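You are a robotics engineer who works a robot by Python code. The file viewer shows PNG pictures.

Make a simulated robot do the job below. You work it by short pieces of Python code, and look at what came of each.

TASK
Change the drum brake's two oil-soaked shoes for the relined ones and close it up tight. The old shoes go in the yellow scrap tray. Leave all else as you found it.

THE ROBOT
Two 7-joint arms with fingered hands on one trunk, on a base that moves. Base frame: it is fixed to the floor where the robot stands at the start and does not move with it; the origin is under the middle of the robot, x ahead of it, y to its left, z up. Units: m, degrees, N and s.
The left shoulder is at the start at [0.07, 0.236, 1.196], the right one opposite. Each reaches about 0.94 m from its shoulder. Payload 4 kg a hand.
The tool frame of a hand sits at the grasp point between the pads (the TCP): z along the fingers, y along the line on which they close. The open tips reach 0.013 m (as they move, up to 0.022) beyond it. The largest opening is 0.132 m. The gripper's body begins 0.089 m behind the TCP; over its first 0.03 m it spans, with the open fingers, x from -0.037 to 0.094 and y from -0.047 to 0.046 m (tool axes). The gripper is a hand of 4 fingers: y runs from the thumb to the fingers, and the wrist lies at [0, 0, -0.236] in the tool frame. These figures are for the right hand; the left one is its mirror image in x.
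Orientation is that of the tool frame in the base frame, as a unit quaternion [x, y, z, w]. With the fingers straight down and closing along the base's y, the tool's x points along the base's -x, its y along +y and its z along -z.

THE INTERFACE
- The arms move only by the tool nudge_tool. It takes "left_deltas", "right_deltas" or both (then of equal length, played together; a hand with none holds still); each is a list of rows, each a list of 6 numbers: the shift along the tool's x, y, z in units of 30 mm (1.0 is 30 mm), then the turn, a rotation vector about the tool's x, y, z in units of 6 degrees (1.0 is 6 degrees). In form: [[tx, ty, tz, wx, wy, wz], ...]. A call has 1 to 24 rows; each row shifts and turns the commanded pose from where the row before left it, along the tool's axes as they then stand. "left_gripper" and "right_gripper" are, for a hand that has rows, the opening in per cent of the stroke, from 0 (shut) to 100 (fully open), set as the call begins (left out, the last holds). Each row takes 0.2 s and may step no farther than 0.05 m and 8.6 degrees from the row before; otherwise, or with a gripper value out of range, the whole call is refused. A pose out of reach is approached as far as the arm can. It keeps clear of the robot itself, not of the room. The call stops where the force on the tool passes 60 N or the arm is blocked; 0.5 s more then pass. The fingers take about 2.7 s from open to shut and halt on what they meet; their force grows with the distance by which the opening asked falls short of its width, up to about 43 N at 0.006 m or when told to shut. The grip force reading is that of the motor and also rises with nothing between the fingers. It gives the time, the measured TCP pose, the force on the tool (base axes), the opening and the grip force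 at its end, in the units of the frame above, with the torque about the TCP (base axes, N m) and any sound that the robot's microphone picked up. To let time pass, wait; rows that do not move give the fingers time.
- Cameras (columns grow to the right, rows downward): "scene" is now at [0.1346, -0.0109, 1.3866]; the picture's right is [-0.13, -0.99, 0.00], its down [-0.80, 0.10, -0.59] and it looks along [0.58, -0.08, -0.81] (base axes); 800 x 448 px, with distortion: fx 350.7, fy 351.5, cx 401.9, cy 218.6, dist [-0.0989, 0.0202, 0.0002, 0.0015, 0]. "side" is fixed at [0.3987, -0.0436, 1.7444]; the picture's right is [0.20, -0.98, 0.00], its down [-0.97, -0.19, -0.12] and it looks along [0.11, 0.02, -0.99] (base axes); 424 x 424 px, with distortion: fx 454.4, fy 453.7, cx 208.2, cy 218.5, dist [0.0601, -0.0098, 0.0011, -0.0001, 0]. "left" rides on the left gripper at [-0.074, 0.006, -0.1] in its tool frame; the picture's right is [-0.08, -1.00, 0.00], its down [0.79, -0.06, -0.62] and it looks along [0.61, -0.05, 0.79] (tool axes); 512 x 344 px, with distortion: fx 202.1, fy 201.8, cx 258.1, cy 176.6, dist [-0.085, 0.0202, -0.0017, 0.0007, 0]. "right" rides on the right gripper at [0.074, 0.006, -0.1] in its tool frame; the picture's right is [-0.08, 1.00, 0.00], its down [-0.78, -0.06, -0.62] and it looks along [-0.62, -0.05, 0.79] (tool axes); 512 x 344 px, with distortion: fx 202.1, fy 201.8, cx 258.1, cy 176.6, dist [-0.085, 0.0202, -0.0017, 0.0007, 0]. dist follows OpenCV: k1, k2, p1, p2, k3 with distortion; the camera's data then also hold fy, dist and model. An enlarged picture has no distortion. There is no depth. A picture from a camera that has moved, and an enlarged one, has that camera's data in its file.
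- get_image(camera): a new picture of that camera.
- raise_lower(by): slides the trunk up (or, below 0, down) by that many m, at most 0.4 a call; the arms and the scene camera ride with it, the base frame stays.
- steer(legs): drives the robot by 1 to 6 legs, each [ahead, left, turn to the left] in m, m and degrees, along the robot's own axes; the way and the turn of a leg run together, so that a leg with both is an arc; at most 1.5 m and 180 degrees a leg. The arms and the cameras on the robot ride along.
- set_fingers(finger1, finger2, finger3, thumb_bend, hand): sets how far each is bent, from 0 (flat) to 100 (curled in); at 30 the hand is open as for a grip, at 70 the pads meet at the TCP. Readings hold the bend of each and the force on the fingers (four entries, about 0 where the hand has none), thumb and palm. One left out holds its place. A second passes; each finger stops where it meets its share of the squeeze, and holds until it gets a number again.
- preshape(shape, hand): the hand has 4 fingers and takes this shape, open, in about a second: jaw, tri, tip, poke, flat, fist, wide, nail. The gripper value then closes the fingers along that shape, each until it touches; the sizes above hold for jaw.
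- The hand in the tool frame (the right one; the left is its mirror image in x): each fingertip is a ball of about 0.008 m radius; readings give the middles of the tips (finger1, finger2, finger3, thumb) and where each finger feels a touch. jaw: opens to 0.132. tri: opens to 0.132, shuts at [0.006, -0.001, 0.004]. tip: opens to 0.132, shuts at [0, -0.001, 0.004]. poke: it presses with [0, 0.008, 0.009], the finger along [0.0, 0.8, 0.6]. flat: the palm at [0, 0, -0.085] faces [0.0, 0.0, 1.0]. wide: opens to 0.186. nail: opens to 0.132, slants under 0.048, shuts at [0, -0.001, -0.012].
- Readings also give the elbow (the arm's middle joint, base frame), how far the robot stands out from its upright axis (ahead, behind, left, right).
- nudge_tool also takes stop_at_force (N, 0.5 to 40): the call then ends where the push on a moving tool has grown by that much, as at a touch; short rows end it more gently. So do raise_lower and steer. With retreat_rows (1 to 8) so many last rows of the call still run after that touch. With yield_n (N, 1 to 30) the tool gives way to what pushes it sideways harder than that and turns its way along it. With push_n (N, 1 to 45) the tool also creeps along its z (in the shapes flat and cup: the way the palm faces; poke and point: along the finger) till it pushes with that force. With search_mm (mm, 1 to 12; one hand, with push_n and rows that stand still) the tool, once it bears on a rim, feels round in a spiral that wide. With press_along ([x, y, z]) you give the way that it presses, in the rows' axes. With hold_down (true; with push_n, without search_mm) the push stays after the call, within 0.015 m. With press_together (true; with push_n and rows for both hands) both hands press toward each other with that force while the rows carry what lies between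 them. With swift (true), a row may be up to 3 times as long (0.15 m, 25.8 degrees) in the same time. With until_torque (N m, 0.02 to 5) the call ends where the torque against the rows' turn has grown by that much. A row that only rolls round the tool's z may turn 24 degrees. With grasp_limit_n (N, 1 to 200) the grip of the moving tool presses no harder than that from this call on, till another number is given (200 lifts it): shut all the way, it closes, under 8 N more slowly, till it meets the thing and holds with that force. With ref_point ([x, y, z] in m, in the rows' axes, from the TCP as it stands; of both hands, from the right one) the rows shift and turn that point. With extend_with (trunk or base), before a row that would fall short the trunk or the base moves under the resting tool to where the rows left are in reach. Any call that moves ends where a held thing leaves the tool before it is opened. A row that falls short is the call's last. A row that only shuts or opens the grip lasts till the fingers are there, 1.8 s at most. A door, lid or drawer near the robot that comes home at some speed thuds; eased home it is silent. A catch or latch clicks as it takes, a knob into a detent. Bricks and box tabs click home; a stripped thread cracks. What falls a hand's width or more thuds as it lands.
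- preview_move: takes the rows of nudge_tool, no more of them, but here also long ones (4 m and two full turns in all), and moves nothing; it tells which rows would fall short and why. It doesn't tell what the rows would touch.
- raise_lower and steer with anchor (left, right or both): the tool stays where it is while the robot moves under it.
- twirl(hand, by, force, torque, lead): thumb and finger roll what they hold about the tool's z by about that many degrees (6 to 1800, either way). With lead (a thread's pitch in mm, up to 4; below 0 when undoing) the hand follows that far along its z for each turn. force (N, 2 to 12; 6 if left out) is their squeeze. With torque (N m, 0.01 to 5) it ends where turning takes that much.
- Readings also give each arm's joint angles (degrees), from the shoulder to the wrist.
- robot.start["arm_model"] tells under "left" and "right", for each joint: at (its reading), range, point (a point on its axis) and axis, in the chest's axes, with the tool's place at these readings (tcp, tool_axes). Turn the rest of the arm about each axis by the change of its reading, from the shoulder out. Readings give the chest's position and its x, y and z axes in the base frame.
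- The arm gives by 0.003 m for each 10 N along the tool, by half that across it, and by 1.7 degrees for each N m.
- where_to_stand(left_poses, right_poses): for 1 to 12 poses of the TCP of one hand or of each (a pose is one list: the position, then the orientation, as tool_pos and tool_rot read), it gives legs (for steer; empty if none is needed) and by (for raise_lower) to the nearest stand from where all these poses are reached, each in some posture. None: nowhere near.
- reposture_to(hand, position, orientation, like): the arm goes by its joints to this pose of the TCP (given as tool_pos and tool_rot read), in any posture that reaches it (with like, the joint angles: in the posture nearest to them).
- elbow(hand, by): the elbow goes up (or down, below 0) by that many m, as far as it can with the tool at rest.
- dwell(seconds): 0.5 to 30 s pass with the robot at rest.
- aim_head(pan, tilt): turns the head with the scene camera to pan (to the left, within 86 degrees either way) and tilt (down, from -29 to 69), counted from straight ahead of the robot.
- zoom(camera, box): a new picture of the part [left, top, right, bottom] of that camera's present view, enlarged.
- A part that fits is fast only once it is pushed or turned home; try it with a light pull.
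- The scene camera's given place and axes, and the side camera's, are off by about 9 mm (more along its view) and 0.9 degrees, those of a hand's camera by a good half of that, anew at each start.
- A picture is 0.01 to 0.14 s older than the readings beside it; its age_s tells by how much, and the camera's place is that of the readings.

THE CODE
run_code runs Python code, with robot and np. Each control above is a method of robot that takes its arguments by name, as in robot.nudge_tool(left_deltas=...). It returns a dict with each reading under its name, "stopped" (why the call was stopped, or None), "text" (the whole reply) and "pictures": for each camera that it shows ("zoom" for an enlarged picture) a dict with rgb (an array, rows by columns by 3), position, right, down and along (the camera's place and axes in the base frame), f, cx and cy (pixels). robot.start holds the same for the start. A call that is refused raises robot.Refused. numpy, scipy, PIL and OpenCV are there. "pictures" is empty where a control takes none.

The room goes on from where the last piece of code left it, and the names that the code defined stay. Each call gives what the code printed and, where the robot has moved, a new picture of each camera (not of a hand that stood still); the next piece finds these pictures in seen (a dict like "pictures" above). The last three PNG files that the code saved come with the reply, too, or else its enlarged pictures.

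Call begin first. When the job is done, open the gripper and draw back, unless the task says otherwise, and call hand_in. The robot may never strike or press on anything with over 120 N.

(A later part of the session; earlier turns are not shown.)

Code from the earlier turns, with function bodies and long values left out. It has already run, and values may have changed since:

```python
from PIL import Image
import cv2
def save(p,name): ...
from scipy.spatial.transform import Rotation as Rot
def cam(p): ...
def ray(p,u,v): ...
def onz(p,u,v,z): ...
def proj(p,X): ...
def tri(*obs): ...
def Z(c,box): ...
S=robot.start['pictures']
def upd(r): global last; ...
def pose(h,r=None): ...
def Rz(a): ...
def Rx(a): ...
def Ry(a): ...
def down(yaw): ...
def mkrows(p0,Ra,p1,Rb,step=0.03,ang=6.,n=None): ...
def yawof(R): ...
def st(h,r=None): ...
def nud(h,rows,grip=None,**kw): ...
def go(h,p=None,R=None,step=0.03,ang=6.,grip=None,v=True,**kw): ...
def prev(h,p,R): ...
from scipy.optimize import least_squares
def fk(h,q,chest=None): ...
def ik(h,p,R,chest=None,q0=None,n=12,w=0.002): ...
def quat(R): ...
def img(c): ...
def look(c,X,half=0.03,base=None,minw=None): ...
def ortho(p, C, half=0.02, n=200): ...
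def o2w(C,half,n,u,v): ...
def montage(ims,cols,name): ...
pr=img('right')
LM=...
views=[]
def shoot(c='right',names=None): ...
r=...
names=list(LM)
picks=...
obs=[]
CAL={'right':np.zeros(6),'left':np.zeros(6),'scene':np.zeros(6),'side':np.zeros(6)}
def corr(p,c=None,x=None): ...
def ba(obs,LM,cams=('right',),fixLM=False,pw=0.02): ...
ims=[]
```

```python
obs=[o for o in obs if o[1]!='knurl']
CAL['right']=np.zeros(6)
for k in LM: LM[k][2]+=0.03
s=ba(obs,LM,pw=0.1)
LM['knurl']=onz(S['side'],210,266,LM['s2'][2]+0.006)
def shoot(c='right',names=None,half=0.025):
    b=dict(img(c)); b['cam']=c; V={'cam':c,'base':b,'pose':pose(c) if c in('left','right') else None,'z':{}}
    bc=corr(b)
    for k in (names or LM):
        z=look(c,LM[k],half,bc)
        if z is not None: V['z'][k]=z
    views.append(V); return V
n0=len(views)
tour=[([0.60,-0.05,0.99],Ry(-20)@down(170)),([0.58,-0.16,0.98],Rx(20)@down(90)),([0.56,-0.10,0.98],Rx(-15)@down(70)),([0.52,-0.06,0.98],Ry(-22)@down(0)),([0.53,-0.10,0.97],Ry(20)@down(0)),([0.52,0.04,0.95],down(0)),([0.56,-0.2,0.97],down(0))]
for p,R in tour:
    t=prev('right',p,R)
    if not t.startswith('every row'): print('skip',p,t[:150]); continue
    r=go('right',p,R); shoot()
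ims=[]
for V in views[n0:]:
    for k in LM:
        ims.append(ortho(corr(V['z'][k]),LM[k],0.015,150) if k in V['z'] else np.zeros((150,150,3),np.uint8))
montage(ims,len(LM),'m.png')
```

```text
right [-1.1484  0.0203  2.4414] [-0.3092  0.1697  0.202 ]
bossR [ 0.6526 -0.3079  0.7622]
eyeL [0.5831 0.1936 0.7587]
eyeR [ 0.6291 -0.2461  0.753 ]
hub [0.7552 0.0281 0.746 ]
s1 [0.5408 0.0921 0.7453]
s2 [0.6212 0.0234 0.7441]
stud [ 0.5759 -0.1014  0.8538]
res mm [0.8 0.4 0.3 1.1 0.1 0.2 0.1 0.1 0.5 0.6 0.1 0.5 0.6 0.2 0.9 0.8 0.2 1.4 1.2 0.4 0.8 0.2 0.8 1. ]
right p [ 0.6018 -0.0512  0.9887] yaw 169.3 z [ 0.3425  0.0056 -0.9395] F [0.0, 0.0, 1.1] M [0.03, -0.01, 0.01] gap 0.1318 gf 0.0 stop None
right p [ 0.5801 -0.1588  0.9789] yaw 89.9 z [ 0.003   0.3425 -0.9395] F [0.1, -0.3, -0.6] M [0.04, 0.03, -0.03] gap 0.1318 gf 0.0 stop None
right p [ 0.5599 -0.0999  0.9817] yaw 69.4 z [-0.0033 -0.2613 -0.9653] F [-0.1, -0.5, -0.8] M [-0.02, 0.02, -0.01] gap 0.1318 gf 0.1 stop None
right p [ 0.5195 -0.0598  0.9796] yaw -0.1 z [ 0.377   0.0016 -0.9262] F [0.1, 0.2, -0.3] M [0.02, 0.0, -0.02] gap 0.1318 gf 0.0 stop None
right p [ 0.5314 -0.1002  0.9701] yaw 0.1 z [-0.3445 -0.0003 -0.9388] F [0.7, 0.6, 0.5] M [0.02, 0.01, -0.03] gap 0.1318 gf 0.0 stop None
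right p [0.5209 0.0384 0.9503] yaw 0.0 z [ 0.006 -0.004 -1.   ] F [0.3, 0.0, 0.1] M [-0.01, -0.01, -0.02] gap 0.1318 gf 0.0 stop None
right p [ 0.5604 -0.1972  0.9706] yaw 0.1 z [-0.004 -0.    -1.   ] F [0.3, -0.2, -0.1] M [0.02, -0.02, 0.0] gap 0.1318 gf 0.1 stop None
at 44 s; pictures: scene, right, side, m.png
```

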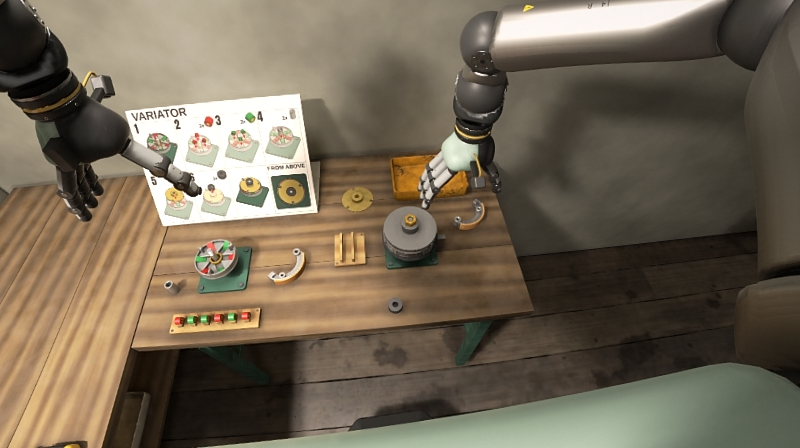

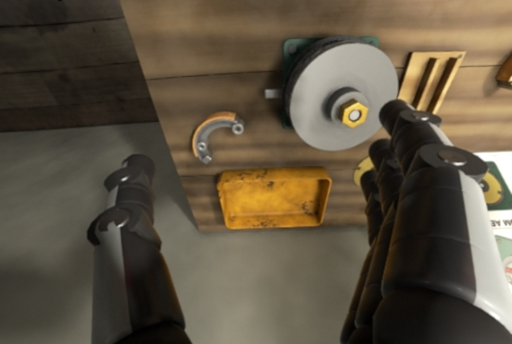

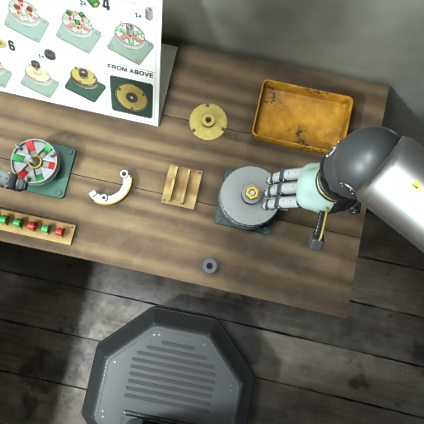

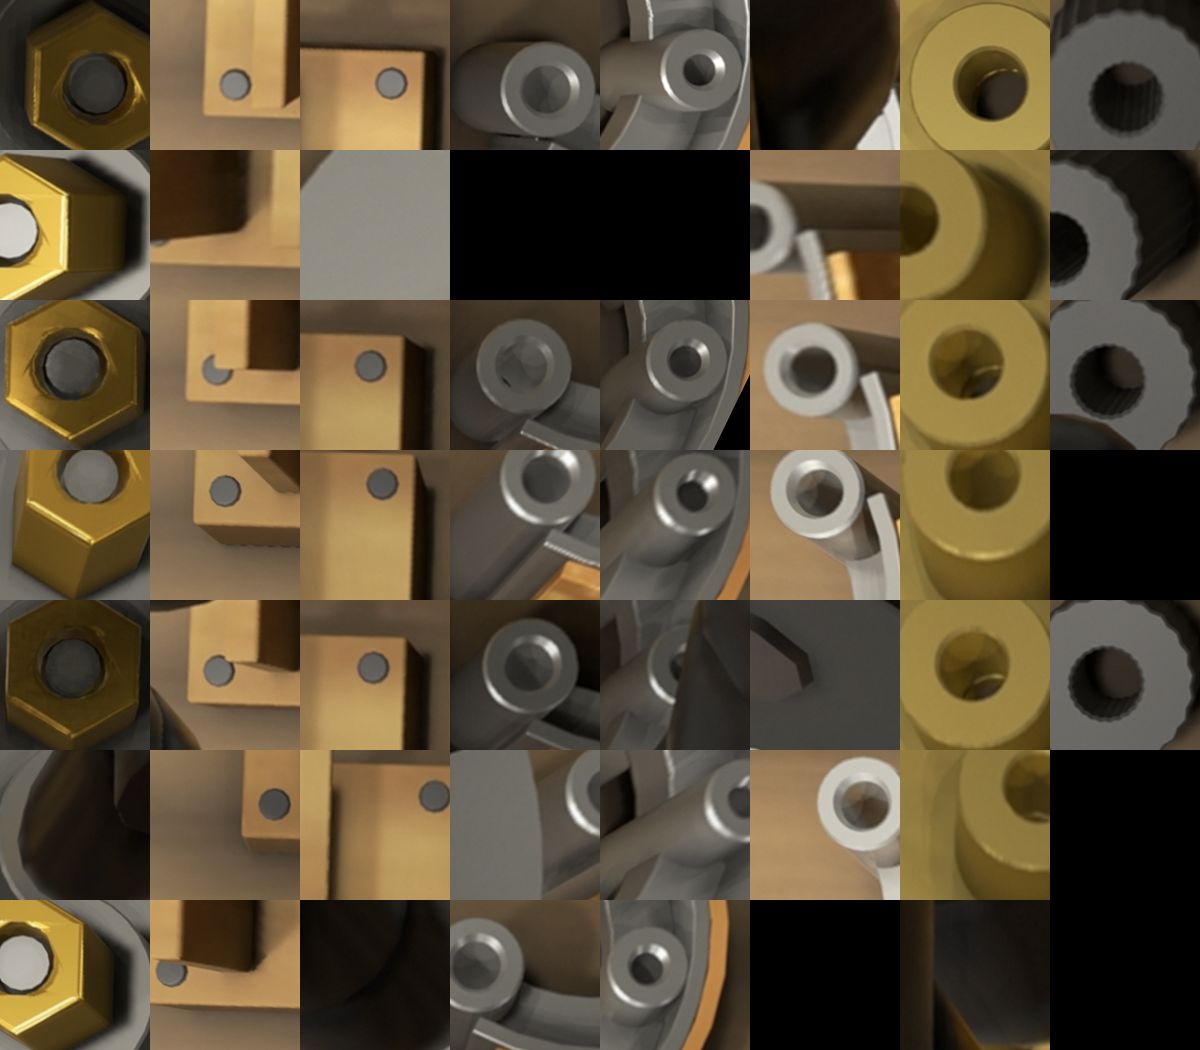

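```python
picks={0:{'stud':(97,85),'s1':(235,85),'s2':(391,83),'eyeR':(547,90),'bossR':(702,70),'hub':(991,82),'knurl':(1125,97)},
1:{'stud':(10,229),'eyeL':(750,226),'hub':(903,219),'knurl':(1052,248)},
2:{'stud':(72,367),'s1':(217,369),'s2':(371,366),'eyeR':(524,366),'bossR':(687,360),'eyeL':(810,370),'hub':(965,363),'knurl':(1108,381)},
3:{'stud':(90,476),'s1':(225,491),'s2':(382,483),'eyeR':(548,477),'bossR':(695,494),'eyeL':(817,492),'hub':(983,473)},
4:{'stud':(73,668),'s1':(219,671),'s2':(373,667),'eyeR':(530,665),'hub':(972,664),'knurl':(1106,684)},
5:{'s1':(274,804),'s2':(435,795),'eyeL':(863,804),'bossR':(745,800)},
6:{'stud':(24,964),'s1':(171,972),'eyeR':(477,964),'bossR':(647,967)}}
for i,d in picks.items():
    for k,(u,v) in d.items():
        X=o2w(LM[k],0.015,150,u-150*names.index(k),v-150*i)
        z=views[n0+i]['z'][k]; obs.append((n0+i,k,z,proj(corr(z),X)[0]))
s=ba(obs,LM,pw=0.05)
ims=[]
for V in views:
    for k in LM:
        ims.append(ortho(corr(V['z'][k]),LM[k],0.012,120) if k in V['z'] else np.zeros((120,120,3),np.uint8))
ims=[ims[j*8+i] for i in range(8) for j in range(len(views))]
for im in ims: im[60,50:70]=(255,0,0); im[50:70,60]=(255,0,0)
montage(ims,len(views),'m.png')
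```

```text
right [-1.0375  3.5453  7.2195] [-0.2768  0.2634 -0.0156]
bossR [ 0.6487 -0.2944  0.7823]
eyeL [0.5807 0.1738 0.7818]
eyeR [ 0.6234 -0.2322  0.7817]
hub [0.7383 0.0186 0.7743]
knurl [ 0.4223 -0.0468  0.7781]
s1 [0.5418 0.0785 0.7698]
s2 [0.6162 0.0144 0.7704]
stud [ 0.5748 -0.1005  0.8728]
res mm [0.8 1.1 0.8 0.4 0.6 0.6 0.8 0.6 0.8 0.9 1.  1.3 0.9 0.9 0.8 1.2 1.5 0.9 1.7 0.8 1.2 1.3 1.6 0.7 1.1 0.7 0.6 0.7 0.9 0.5 0.2 1.2 2.1 1.9 0.2 0.8 1.  0.8 1.2
 1.3 0.6 1.2 0.4 0.6 0.9 0.6 0.1 0.2 0.6 0.3 0.7 0.7 0.7 0.3 1.2 0.5 0.1 0.1 0.5 0.1 0.7 0.4 0.3 0.4]
at 44 s; pictures: m.png
```

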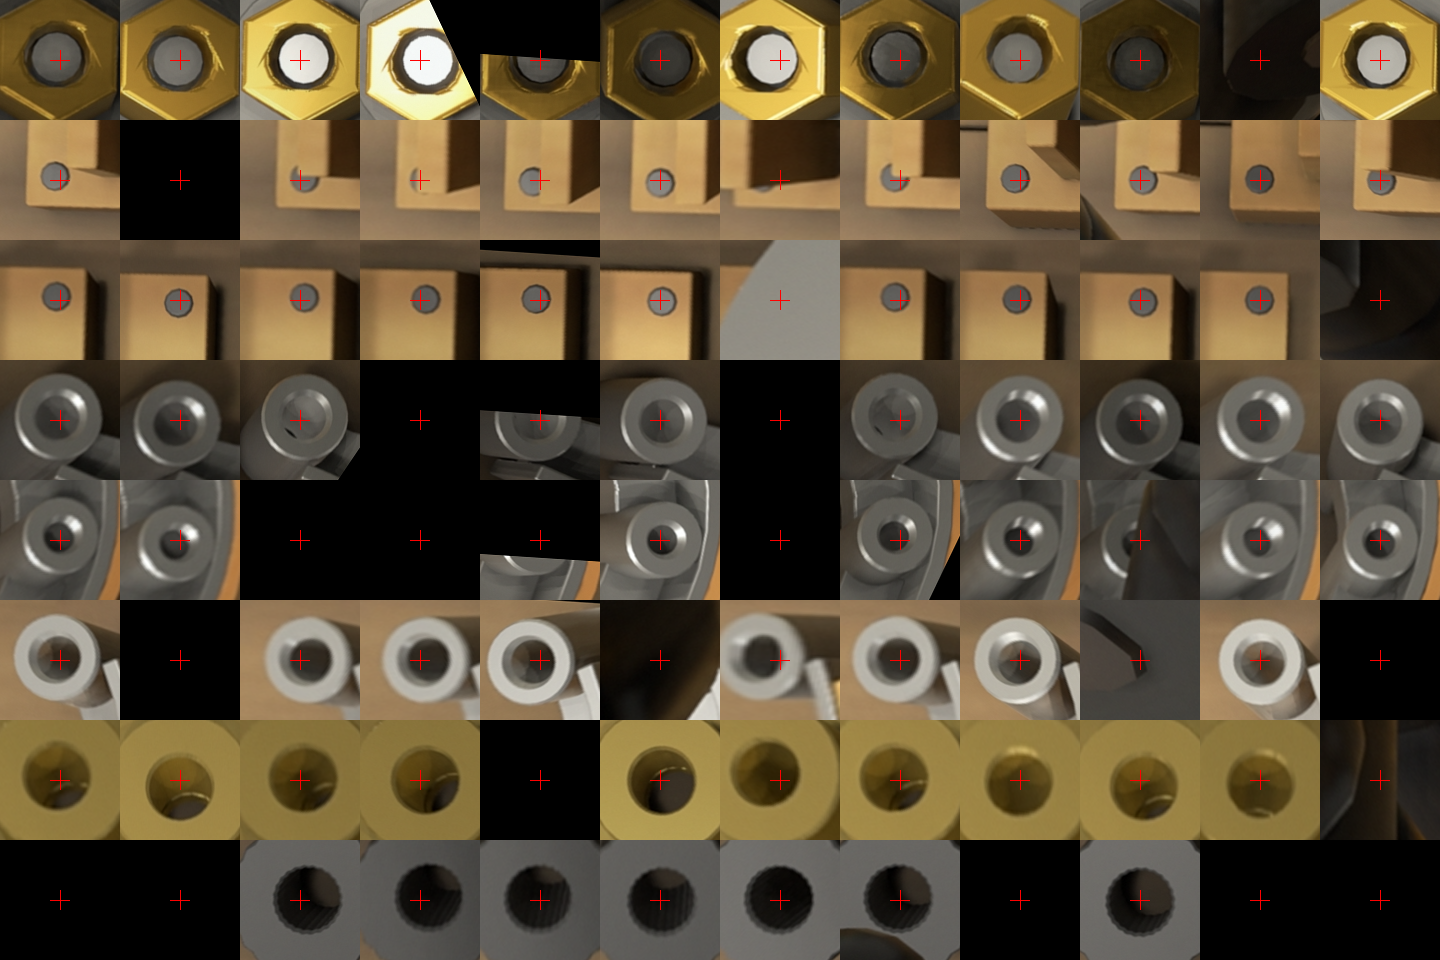

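```python
go('right',[0.50,-0.38,1.05],down(20))
n1=len(views)
shoot('side',half=0.03); shoot('scene',half=0.03)
go('left',[0.47,0.25,1.10],down(90)); r=go('left',[0.50,0.10,1.02],down(180)); print(r['left_joint angles']); shoot('left')
tour=[([0.52,-0.02,0.98],down(180)),([0.55,0.03,0.97],Rx(-20)@down(120)),([0.55,0.03,0.95],Rx(-35)@down(90)),([0.55,0.05,0.98],Ry(-20)@down(170))]
for p,R in tour:
    t=prev('left',p,R)
    if not t.startswith('every row'): print('skip',p,t[:150]); continue
    r=go('left',p,R); print(r['left_joint angles']); shoot('left')
ims=[]
for V in views[n1:]:
    for k in LM:
        ims.append(ortho(corr(V['z'][k]),LM[k],0.025,150) if k in V['z'] else np.zeros((150,150,3),np.uint8))
montage(ims,len(LM),'m.png')
```

```text
right p [ 0.4971 -0.3822  1.0488] yaw 19.9 z [ 0.0039  0.0007 -1.    ] F [0.3, 0.5, 1.0] M [-0.03, -0.03, 0.02] gap 0.1318 gf 0.1 stop None
left p [0.4677 0.251  1.0998] yaw 90.0 z [ 0.      0.0028 -1.    ] F [-0.4, 0.0, 0.2] M [0.01, 0.01, -0.01] gap 0.132 gf 0.1 stop None
left p [0.4997 0.0993 1.02  ] yaw 179.9 z [ 0.     0.002 -1.   ] F [0.1, -0.5, 0.4] M [0.0, -0.03, -0.02] gap 0.132 gf 0.1 stop None
[108.7, 24.4, -111.9, 106.0, -72.0, 12.4, 80.1]
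left p [ 0.5188 -0.0197  0.9803] yaw 179.8 z [ 0.002 -0.006 -1.   ] F [-0.3, 0.4, 0.6] M [0.0, 0.03, 0.01] gap 0.132 gf 0.0 stop None
[103.3, 5.0, -112.1, 88.5, -69.0, 13.5, 83.4]
left p [0.5515 0.0288 0.9696] yaw 121.4 z [ 0.0021 -0.3426 -0.9395] F [0.3, 0.9, 0.0] M [0.03, -0.02, -0.01] gap 0.132 gf 0.1 stop None
[104.2, 24.2, -120.5, 96.1, -44.5, 15.9, 15.2]
left p [0.5505 0.0325 0.9499] yaw 90.2 z [-0.0005 -0.5758 -0.8176] F [0.2, 0.3, -0.3] M [-0.04, -0.03, 0.03] gap 0.132 gf 0.0 stop None
[100.5, 32.4, -125.9, 97.3, -25.9, 19.0, -19.2]
left p [0.5507 0.0488 0.9826] yaw 169.2 z [ 0.3427  0.0072 -0.9394] F [0.3, -0.7, -0.4] M [0.01, 0.04, 0.02] gap 0.1321 gf 0.0 stop None
[105.6, 15.7, -115.7, 106.8, -65.5, -11.8, 79.4]
at 63 s; pictures: scene, right, left, side, m.png
```

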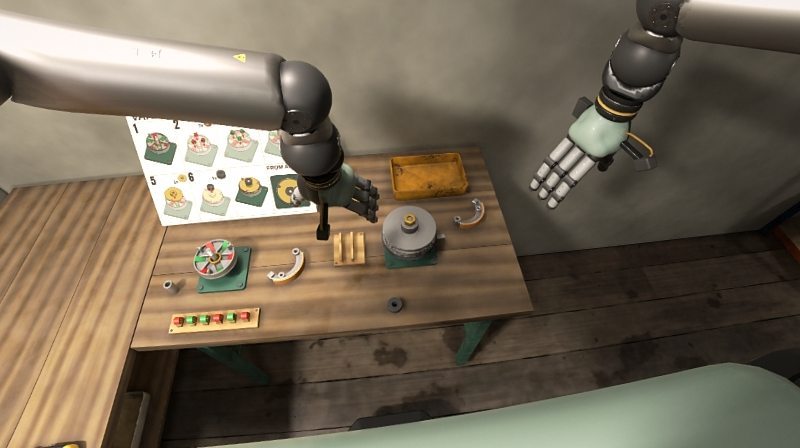

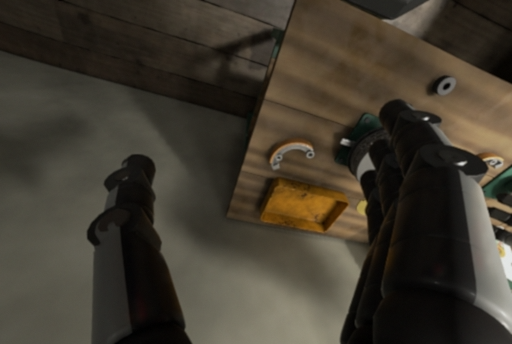

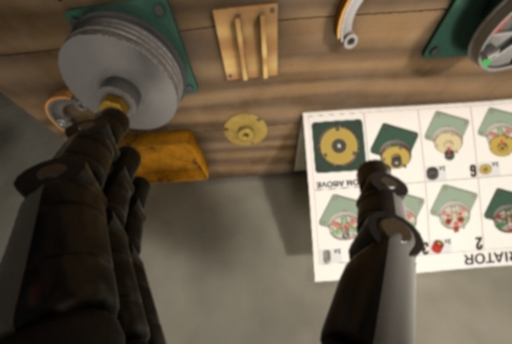

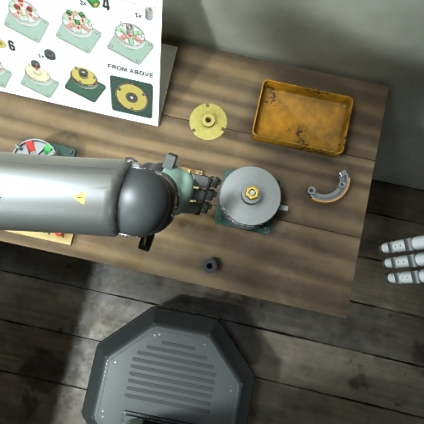

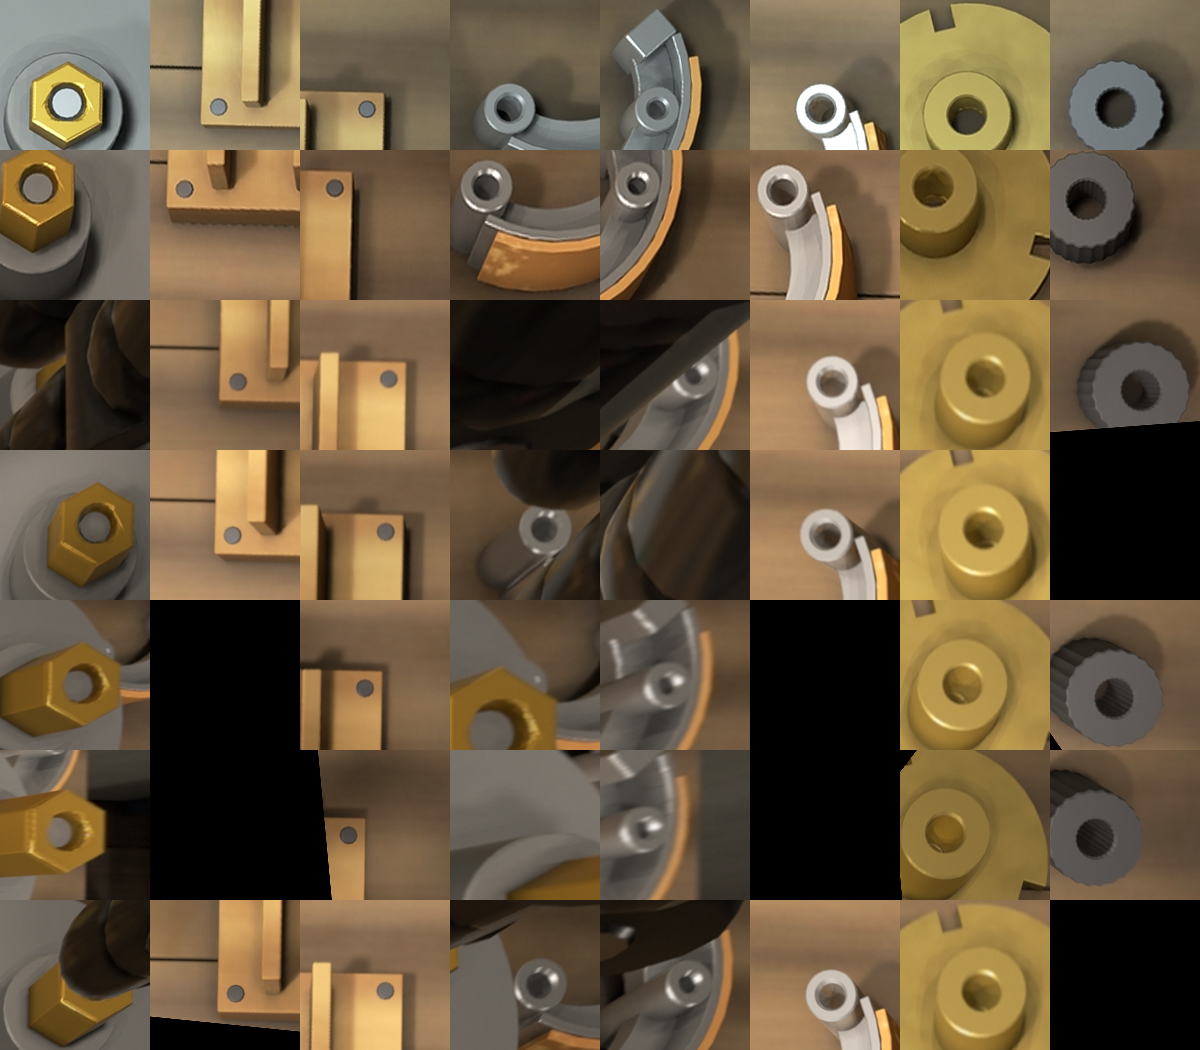

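```python
picks={0:{'stud':(67,103),'s1':(218.5,107),'s2':(367.5,109),'eyeR':(509,109),'bossR':(656,109),'eyeL':(821,108),'hub':(966,116),'knurl':(1116,107)},
1:{'stud':(37,188),'s1':(184,188.5),'s2':(334.5,188),'eyeR':(486,186),'bossR':(634,184),'eyeL':(782,189),'hub':(932,186),'knurl':(1086,200)},
2:{'s1':(238,382),'s2':(389,379),'eyeL':(832,382),'hub':(985,376),'knurl':(1141,389),'bossR':(694,377)},
3:{'stud':(94,527),'s1':(232.5,535.5),'s2':(385.5,532),'eyeR':(545,528),'eyeL':(826,534),'hub':(984,528)},
4:{'stud':(77,686),'s2':(365,688),'bossR':(667,686),'hub':(962,682),'knurl':(1114,697)},
5:{'stud':(59,833),'s2':(348,835),'bossR':(643,830),'hub':(945,833),'knurl':(1094,838)},
6:{'s1':(235.5,993),'s2':(385.5,990.5),'eyeR':(540,985),'bossR':(688,983),'eyeL':(831,995),'hub':(981,992)}}
for i,d in picks.items():
    for k,(u,v) in d.items():
        X=o2w(LM[k],0.025,150,u-150*names.index(k),v-150*i)
        z=views[n1+i]['z'][k]; obs.append((n1+i,k,z,proj(corr(z),X)[0]))
s=ba(obs,LM,cams=('right','left','scene','side'),pw=0.08)
go('left',[0.47,0.30,1.08],down(150))
def L(c,X,half):
    b=dict(img(c));b['cam']=c
    z=look(c,X,half,corr(b)); return None if z is None else corr(z)
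zs=L('side',LM['stud']-[0,0,0.05],0.09); zc=L('scene',LM['stud']-[0,0,0.05],0.09)
def draw(p,curves,scale=1,col=(255,0,0)):
    im=np.ascontiguousarray(p['rgb']).copy()
    if scale!=1: im=cv2.resize(im,None,fx=scale,fy=scale,interpolation=cv2.INTER_CUBIC)
    for c in curves:
        uv=(proj(p,c)+.5)*scale-.5
        cv2.polylines(im,[(uv*16).round().astype(np.int32)],False,col,1,cv2.LINE_AA,4)
    return im
def circ(C,r,z=None,n=72):
    t=np.linspace(0,2*np.pi,n+1); return np.stack([C[0]+r*np.cos(t),C[1]+r*np.sin(t),np.full_like(t,C[2] if z is None else z)],1)
save(zs,'a.png');save(zc,'b.png')
```

```text
right [-1.2035  3.3057  8.1918] [-0.2231  0.2642  0.0293]
left [ 5.7249 -1.0508  8.1748] [-0.2802 -0.4671  0.1232]
scene [ 6.5316  4.2347 -1.5525] [-0.3211  0.5417  0.1165]
side [-5.8781  2.1848 -5.3429] [0.7093 0.6127 0.1349]
bossR [ 0.6491 -0.2946  0.7807]
eyeL [0.5811 0.1734 0.7813]
eyeR [ 0.6235 -0.2322  0.7807]
hub [0.7387 0.0186 0.773 ]
knurl [ 0.4214 -0.0461  0.7745]
s1 [0.5421 0.0782 0.7695]
s2 [0.6166 0.0142 0.7694]
stud [ 0.5751 -0.1005  0.8719]
res mm [0.7 1.  0.7 0.3 0.4 0.6 0.8 0.7 0.9 1.  1.3 1.2 0.7 0.9 0.6 1.1 1.5 0.8 1.6 0.9 1.1 1.4 1.4 1.  0.9 0.5 0.4 0.7 1.1 0.4 0.6 1.6 2.  2.3 1.5 0.7 0.7 0.7 1.
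 0.9 0.4 1.  0.5 0.7 1.  0.8 0.4 0.5 0.8 0.3 1.2 1.  1.  0.7 1.4 0.7 0.3 0.1 0.7 0.4 0.8 0.6 0.4 0.5 0.3 0.3 0.2 0.2 0.1 0.2 0.4 0.3 0.2 0.3 0.3 0.1 0.5 0.2
 0.5 0.6 0.6 0.7 0.4 0.6 0.9 0.3 0.2 0.6 0.8 0.3 0.7 1.1 0.4 0.1 0.6 0.2 0.3 0.6 1.3 0.7 1.1 1.1 0.4 0.3 0.8 1.  0.2 0.7]
left p [0.4666 0.3004 1.0776] yaw 150.0 z [ 0.0009 -0.0044 -1.    ] F [0.3, 0.6, -0.4] M [-0.03, -0.03, 0.0] gap 0.1321 gf 0.0 stop None
at 65 s; pictures: scene, left, side, a.png, b.png
```

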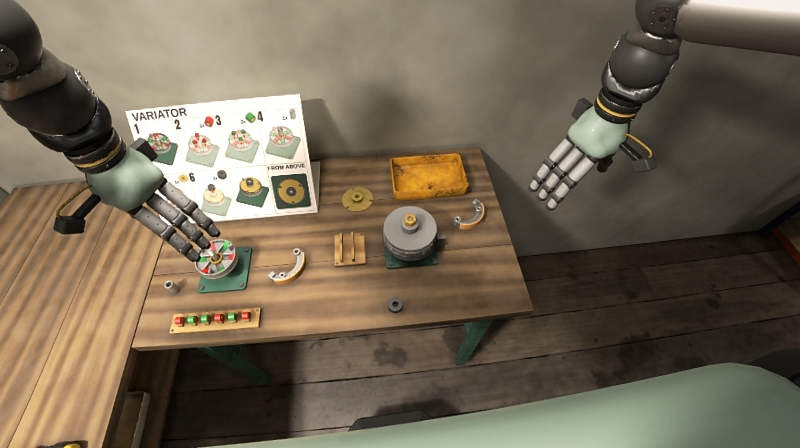

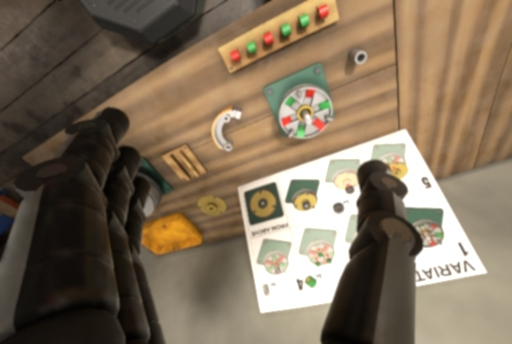

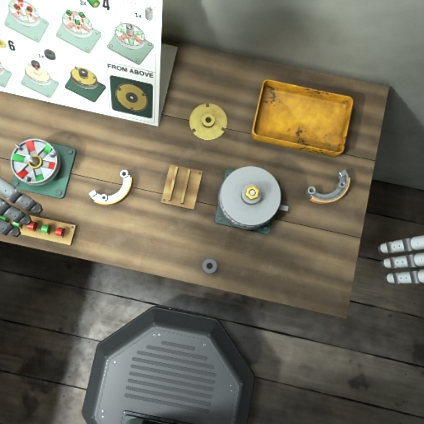

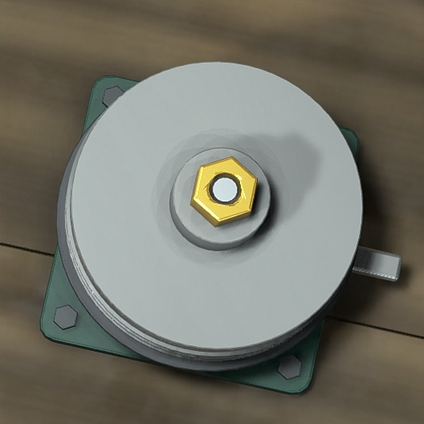

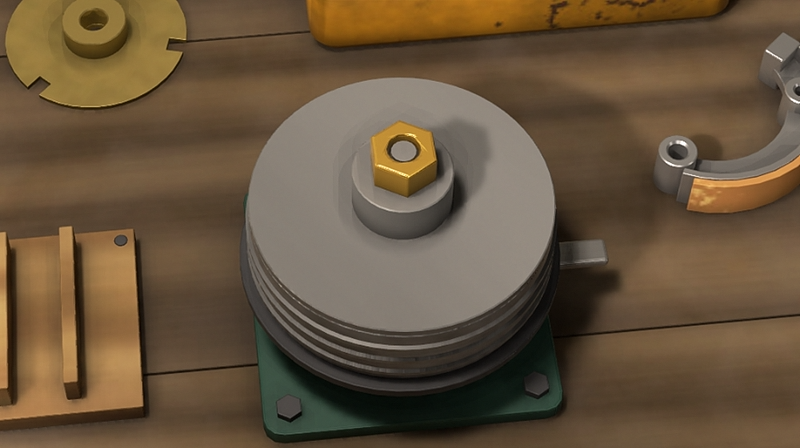

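```python
AX=LM['stud'].copy()
def fitc(obs_,C=None,z0=0.85):
    # obs_: list of (pic,[(u,v),...]) on a horizontal circle
    def f(x):
        c=x[2:4] if C is None else C[:2]
        return np.array([np.linalg.norm(onz(p,u,v,x[0])[:2]-c)-x[1] for p,l in obs_ for u,v in l])
    s=least_squares(f,[z0,0.03]+([] if C is not None else list(AX[:2])));return s.x,np.abs(s.fun).max()
print('drum',fitc([(zc,[(400,77),(246,205),(555,205),(400,333)]),(zs,[(216,61),(362,205),(216,350),(71,205)])],AX))
print('hubtop',fitc([(zc,[(352,172),(454,172),(403,214)]),(zs,[(222,148),(270,195),(222,243),(174,195)])],AX))
print('nuttop',fitc([(zc,[(403,121),(434,134),(437,163),(407,178),(373,165),(371,137)]),(zs,[(232,155),(258,180),(250,213),(216,222),(190,198),(199,165)])],AX))
for u,v in [(232,155),(258,180),(250,213),(216,222),(190,198),(199,165)]:
    d=onz(zs,u,v,0.875)-AX; print(np.degrees(np.arctan2(d[1],d[0])).round(),np.hypot(*d[:2]).round(4),end='; ')
print()
print('bolt',tri((zs,65,317),(zc,289,407)),tri((zs,289,366),(zc,537,383)))
print('lever',tri((zs,401,256),(zc,603,240)))
sb=corr(dict(seen['side'],cam='side'));cb=corr(dict(seen['scene'],cam='scene'))
print('corner',tri((sb,347,318),(cb,535,311)),tri((sb,389,86),(cb,482,147)))
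big=Z('side',[150,60,400,330]);big=corr(dict(big,cam='side'))
im=ortho(big,[0.62,-0.08,0.76],0.3,900)
for x in np.arange(0.35,0.92,0.05):
    v=int(450-(x-0.62)*1500); cv2.line(im,(0,v),(900,v),(255,255,255),1); cv2.putText(im,'%.2f'%x,(2,v-2),0,0.4,(255,255,0))
for y in np.arange(-0.35,0.22,0.05):
    u=int(450-(y+0.08)*1500); cv2.line(im,(u,0),(u,900),(255,255,255),1); cv2.putText(im,'%.2f'%y,(u+2,12),0,0.4,(255,255,0))
Image.fromarray(im).save('a.png')
```

```text
drum (array([0.8392, 0.0612]), np.float64(0.0005521189066117344))
hubtop (array([0.8588, 0.0198]), np.float64(0.0005451793143120102))
nuttop (array([0.8733, 0.014 ]), np.float64(0.0005361749166978257))
-1.0 0.0141; -64.0 0.0137; -124.0 0.0139; 175.0 0.0141; 116.0 0.0147; 58.0 0.0142; 
bolt (array([ 0.5256, -0.0485,  0.7704]), [0.0003, 0.0003]) (array([ 0.5231, -0.1508,  0.7705]), [0.0006, 0.0006])
lever (array([ 0.5786, -0.1887,  0.7862]), [0.0004, 0.0004])
corner (array([ 0.3692, -0.358 ,  0.7518]), [0.0013, 0.0013]) (array([ 0.8988, -0.3733,  0.7572]), [0.0052, 0.0052])
at 65 s; pictures: a.png
```

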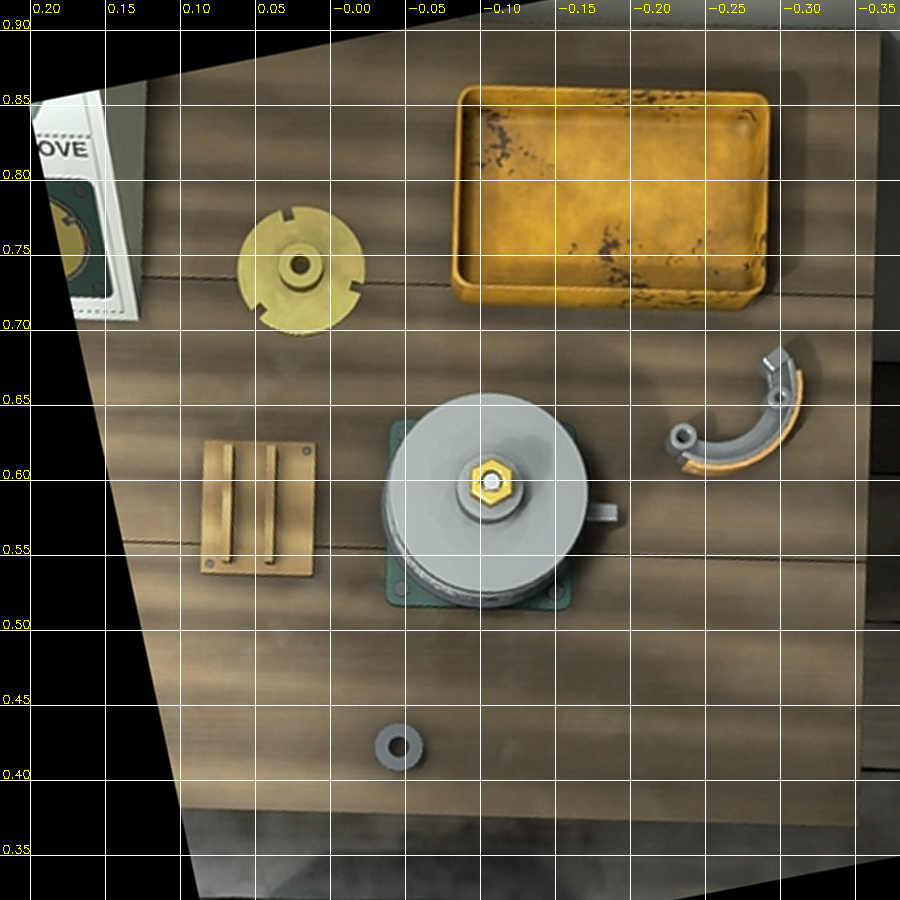

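```python
go('right',[0.50,-0.25,1.0],down(20))
ZR=[[0.]*6]
def grip(h,pc,n=2,**kw):
    r=nud(h,ZR*n,pc,**kw); return r
for sh in ('tip',):
    r=upd(robot.preshape(shape=sh,hand='right'))
    for pc in (100,60,45,35,25,18,10,0,40):
        r=grip('right',pc,3); print(sh,pc,r['right_finger_gap'],r['right_grip_force'],r['right_bend'],r['right_fingertips'])
print(r['text'])
```

```text
right p [ 0.5012 -0.2472  1.0005] yaw 19.9 z [ 0.0009  0.0063 -1.    ] F [0.1, 0.2, 1.1] M [-0.01, 0.01, -0.03] gap 0.1318 gf 0.1 stop None
tip 100 0.1319 0.0 [1.0, 30.0, 1.0, 25.0] [[0.0222, 0.1015, -0.0125], [-0.0002, 0.0736, 0.005], [-0.0226, 0.1013, -0.0119], [0.0001, -0.0757, 0.0035]]
tip 60 0.078 0.1 [1.0, 46.0, 1.0, 47.0] [[0.0222, 0.1015, -0.0125], [-0.0005, 0.0477, 0.0052], [-0.0226, 0.1013, -0.0119], [-0.0003, -0.0493, 0.0032]]
tip 45 0.0587 0.2 [2.0, 52.0, 2.0, 52.0] [[0.0226, 0.1012, -0.0107], [-0.0004, 0.0369, 0.0054], [-0.0236, 0.1009, -0.0111], [-0.0005, -0.0395, 0.0042]]
tip 35 0.045 0.0 [2.0, 56.0, 2.0, 56.0] [[0.0226, 0.0995, -0.0094], [0.0001, 0.0305, 0.0047], [-0.0234, 0.0995, -0.0104], [0.0004, -0.0323, 0.0046]]
tip 25 0.0324 0.0 [1.0, 60.0, 1.0, 60.0] [[0.023, 0.1034, -0.0127], [0.0003, 0.024, 0.0048], [-0.0233, 0.1029, -0.0121], [0.0006, -0.0253, 0.0031]]
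tip 18 0.0235 0.1 [2.0, 63.0, 2.0, 63.0] [[0.0233, 0.1001, -0.0105], [0.0004, 0.0203, 0.0045], [-0.0236, 0.0999, -0.0096], [0.0005, -0.0207, 0.0041]]
tip 10 0.0136 0.1 [4.0, 66.0, 4.0, 66.0] [[0.0232, 0.0983, -0.0091], [0.0003, 0.0144, 0.0049], [-0.0229, 0.0991, -0.0086], [-0.0004, -0.0163, 0.0039]]
tip 0 0.0 42.9 [12.0, 71.0, 12.0, 72.0] [[0.0226, 0.0919, -0.0033], [-0.0008, 0.0065, 0.0039], [-0.0229, 0.0924, -0.0029], [0.0, -0.0038, 0.0011]]
tip 40 0.0521 0.0 [1.0, 54.0, 1.0, 54.0] [[0.0233, 0.1022, -0.0116], [-0.0001, 0.0339, 0.0048], [-0.0223, 0.1014, -0.012], [0.0002, -0.0347, 0.0038]]
time: 82.1
left_tool_pos: [0.4664, 0.3004, 1.0757]
left_tool_rot: [0.966, -0.258, 0.0, 0.0]
left_wrist_force: [-1.0, 0.4, -0.4]
left_mean force: [0.1, -0.05, -0.06]
left_moment: [0.02, 0.01, -0.04]
left_finger_gap: 0.1321
left_grip_force: 0.1
left_shape: jaw
left_bend: [30.0, 30.0, 30.0, 30.0]
left_finger forces: [0.1, 0.0, 0.0, 0.0, 0.0, 0.0]
left_fingertips: [[-0.0229, 0.0734, 0.0044], [-0.0006, 0.0738, 0.0049], [0.0227, 0.0741, 0.0051], [0.0008, -0.076, 0.0038]]
left_joint angles: [126.7, 53.6, -124.0, 117.4, -77.3, 16.9, 29.5]
left_elbow: [0.2628, 0.502, 1.4369]
right_tool_pos: [0.5008, -0.2474, 1.0005]
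right_tool_rot: [-0.173, 0.985, 0.003, 0.001]
right_wrist_force: [-0.4, 0.6, -0.3]
right_mean force: [0.17, 0.03, -0.16]
right_moment: [0.0, -0.03, 0.01]
right_finger_gap: 0.0521
right_grip_force: 0.0
right_shape: tip
right_bend: [1.0, 54.0, 1.0, 54.0]
right_finger forces: [0.0, 0.0, 0.0, 0.0, 0.1, 0.1]
right_fingertips: [[0.0233, 0.1022, -0.0116], [-0.0001, 0.0339, 0.0048], [-0.0223, 0.1014, -0.012], [0.0002, -0.0347, 0.0038]]
right_joint angles: [114.4, 43.2, -124.5, 110.3, -67.5, 10.6, 44.0]
right_elbow: [0.3256, -0.4566, 1.4128]
right joints allow a turn about the tool's z of: [130.0, -220.0]
trunk travel left (down, up): [-0.795, 0.145]
robot x, y, heading: [0.0011, -0.0, -0.0]
stands out: [0.553, 0.288, 0.581, 0.536]
chest position: [0.0051, 0.0, 1.3167]
chest axes: [[1.0, 0.0, -0.0035], [0.0, 1.0, -0.0002], [0.0035, 0.0002, 1.0]]
head pan, tilt: [-7.4, 53.9]
at 82 s; pictures: scene, right, side
```

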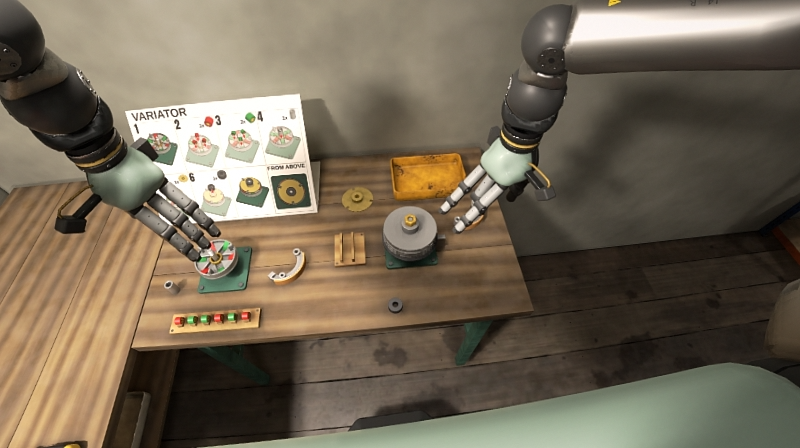

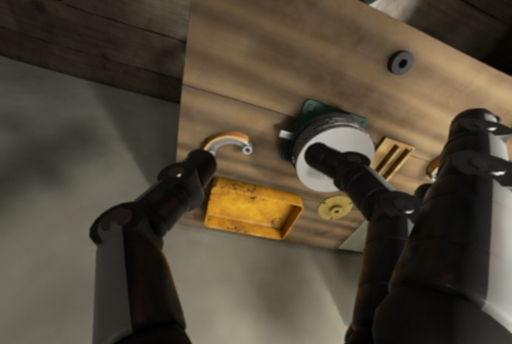

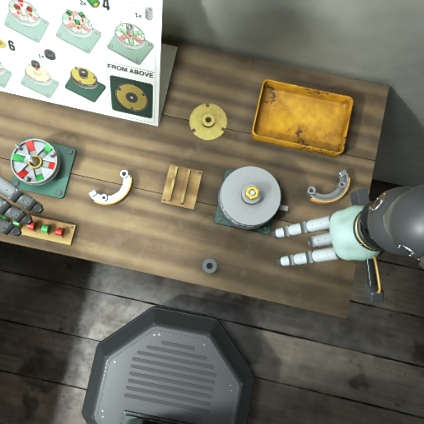

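```python
def meas(h):
    return upd(robot.dwell(seconds=0.5))
def fine(h,p,R,n=3,tol=0.0006,v=True,**kw):
    for i in range(n):
        meas(h); p0,Ra=pose(h)
        if np.linalg.norm(p0-p)<tol and np.degrees(Rot.from_matrix(Ra.T@R).magnitude())<0.35: break
        r=go(h,p,R,v=False,**kw)
        if r['stopped']: print('STOP',r['stopped']); break
    if v: st(h)
go('right',[AX[0],AX[1],0.93],down(-3))
fine('right',np.array([AX[0],AX[1],0.90]),down(-3))
z=L('right',[AX[0],AX[1],0.874],0.04)
Image.fromarray(draw(z,[circ(AX,0.014,0.8735),circ(AX,0.02,0.859)],2)).save('a.png')
go('right',[AX[0],AX[1],0.874],down(-3),step=0.006,stop_at_force=5)
z=L('scene',[AX[0],AX[1],0.874],0.05);save(z,'b.png')
```

```text
right p [ 0.5735 -0.1012  0.9291] yaw -3.1 z [-0.0062 -0.0058 -1.    ] F [0.7, 0.1, -0.4] M [0.02, -0.02, 0.03] gap 0.0521 gf 0.0 stop None
right p [ 0.5747 -0.1026  0.8993] yaw -3.0 z [ 0.  0. -1.] F [-0.3, -0.4, 0.6] M [0.0, -0.02, 0.0] gap 0.0521 gf 0.0 stop None
right p [ 0.5758 -0.1     0.8739] yaw -3.0 z [ 0.002  -0.0001 -1.    ] F [0.0, 0.9, -0.3] M [0.02, 0.02, 0.0] gap 0.0521 gf 0.1 stop None
at 89 s; pictures: scene, right, side, a.png, b.png
```

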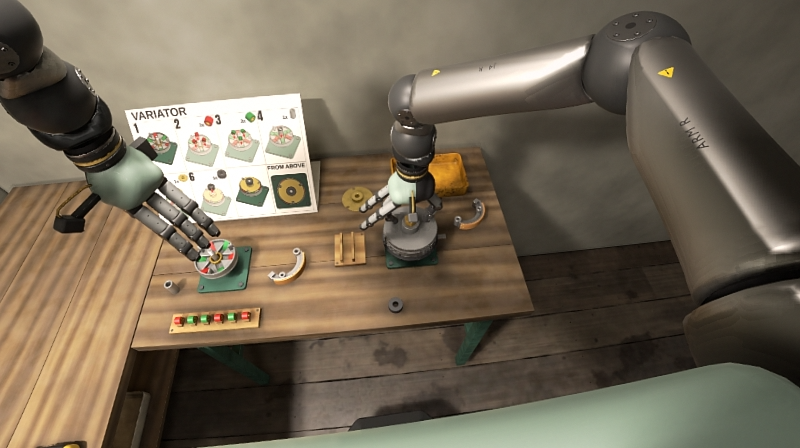

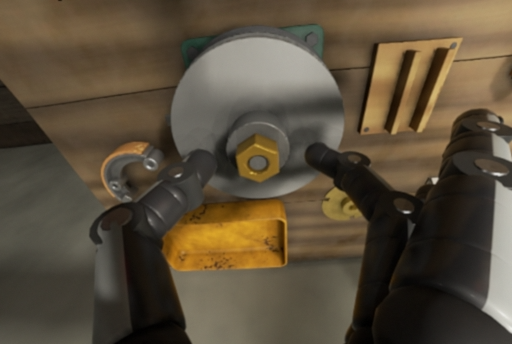

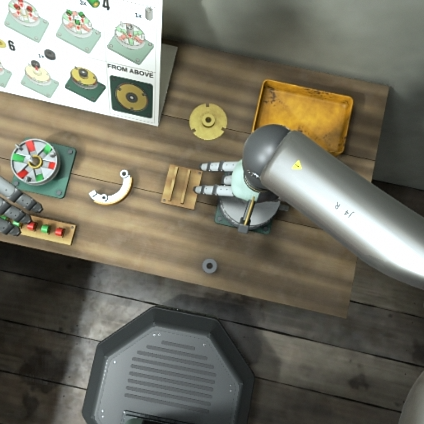

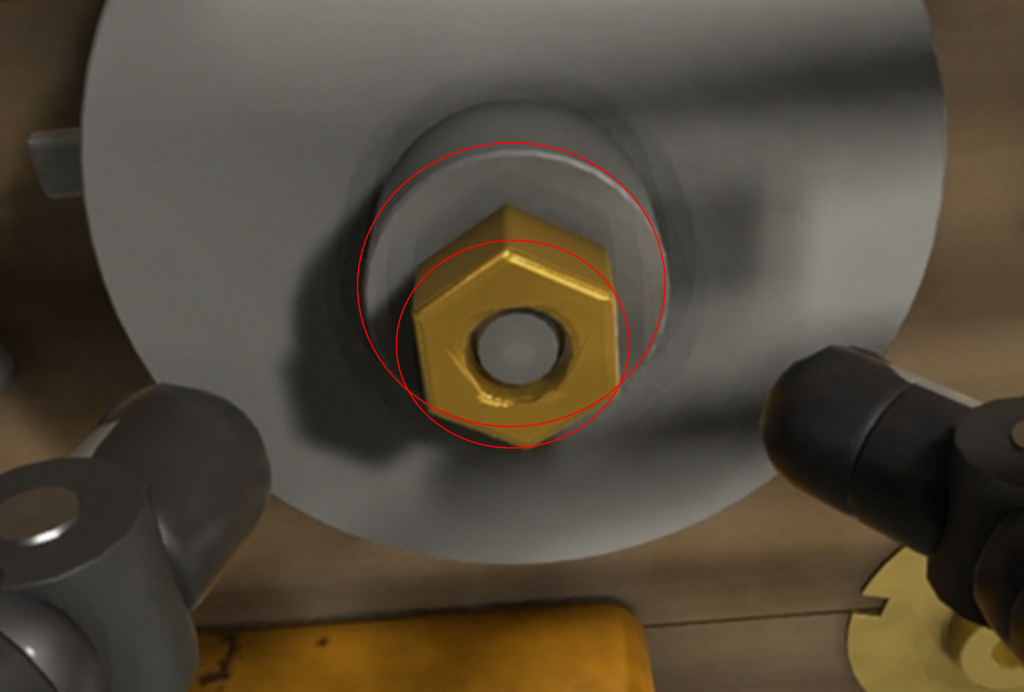

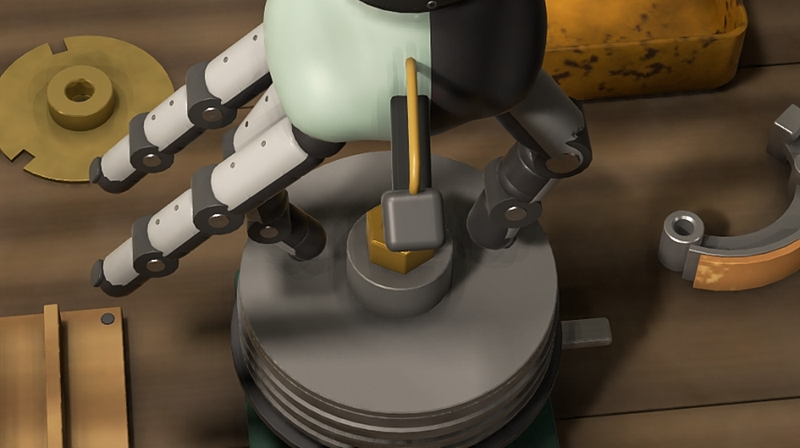

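```python
r=grip('right',0,2); st('right'); print(r['right_fingertips'],r['right_finger forces'])
def turn(h,deg,step=6,dz=0,**kw):
    # deg>0: counter-clockwise seen from above (tool z down); dz up
    n=max(1,int(np.ceil(abs(deg)/step)))
    return nud(h,[[0,0,-dz/n/0.03,0,0,-deg/n/6]]*n,**kw)
for i in range(6):
    r=turn('right',3); st('right')
z=L('right',[AX[0],AX[1],0.874],0.04);save(z,'a.png')
```

```text
right p [ 0.575  -0.0994  0.8735] yaw -3.0 z [ 0.  0. -1.] F [-0.6, -1.6, 0.1] M [-0.05, 0.02, 0.04] gap 0.0214 gf 43.4 stop None
[[0.0233, 0.0886, -0.0006], [-0.0004, 0.017, 0.0039], [-0.0234, 0.0879, -0.0008], [0.0003, -0.0188, 0.0021]] [0.0, 38.4, 0.0, 0.0, 39.6, 0.0]
right p [ 0.5749 -0.0995  0.8738] yaw 0.1 z [-0.     0.004 -1.   ] F [0.5, -0.3, -0.2] M [-0.08, 0.02, -0.11] gap 0.0216 gf 42.8 stop None
right p [ 0.5749 -0.0996  0.8737] yaw 2.9 z [-0.0019 -0.002  -1.    ] F [0.2, -0.5, 0.3] M [0.03, -0.03, -0.11] gap 0.0216 gf 43.2 stop None
right p [ 0.5748 -0.0997  0.8738] yaw 5.8 z [-0.0023  0.0059 -1.    ] F [0.5, -0.7, 0.5] M [-0.03, -0.03, -0.09] gap 0.0218 gf 43.0 stop None
right p [ 0.5748 -0.0997  0.8737] yaw 8.7 z [-0.0023  0.0038 -1.    ] F [0.1, -2.2, 2.2] M [-0.02, -0.01, -0.08] gap 0.0219 gf 43.1 stop None
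right p [ 0.5748 -0.0997  0.8737] yaw 12.0 z [ 0.002   0.0002 -1.    ] F [-0.3, -1.5, 0.2] M [0.02, 0.02, -0.08] gap 0.0218 gf 43.6 stop None
right p [ 0.5748 -0.0998  0.8737] yaw 14.8 z [ 0.002   0.0003 -1.    ] F [-0.2, -1.1, -1.0] M [0.04, 0.03, -0.06] gap 0.0218 gf 43.8 stop None
at 94 s; pictures: scene, right, side, a.png
```

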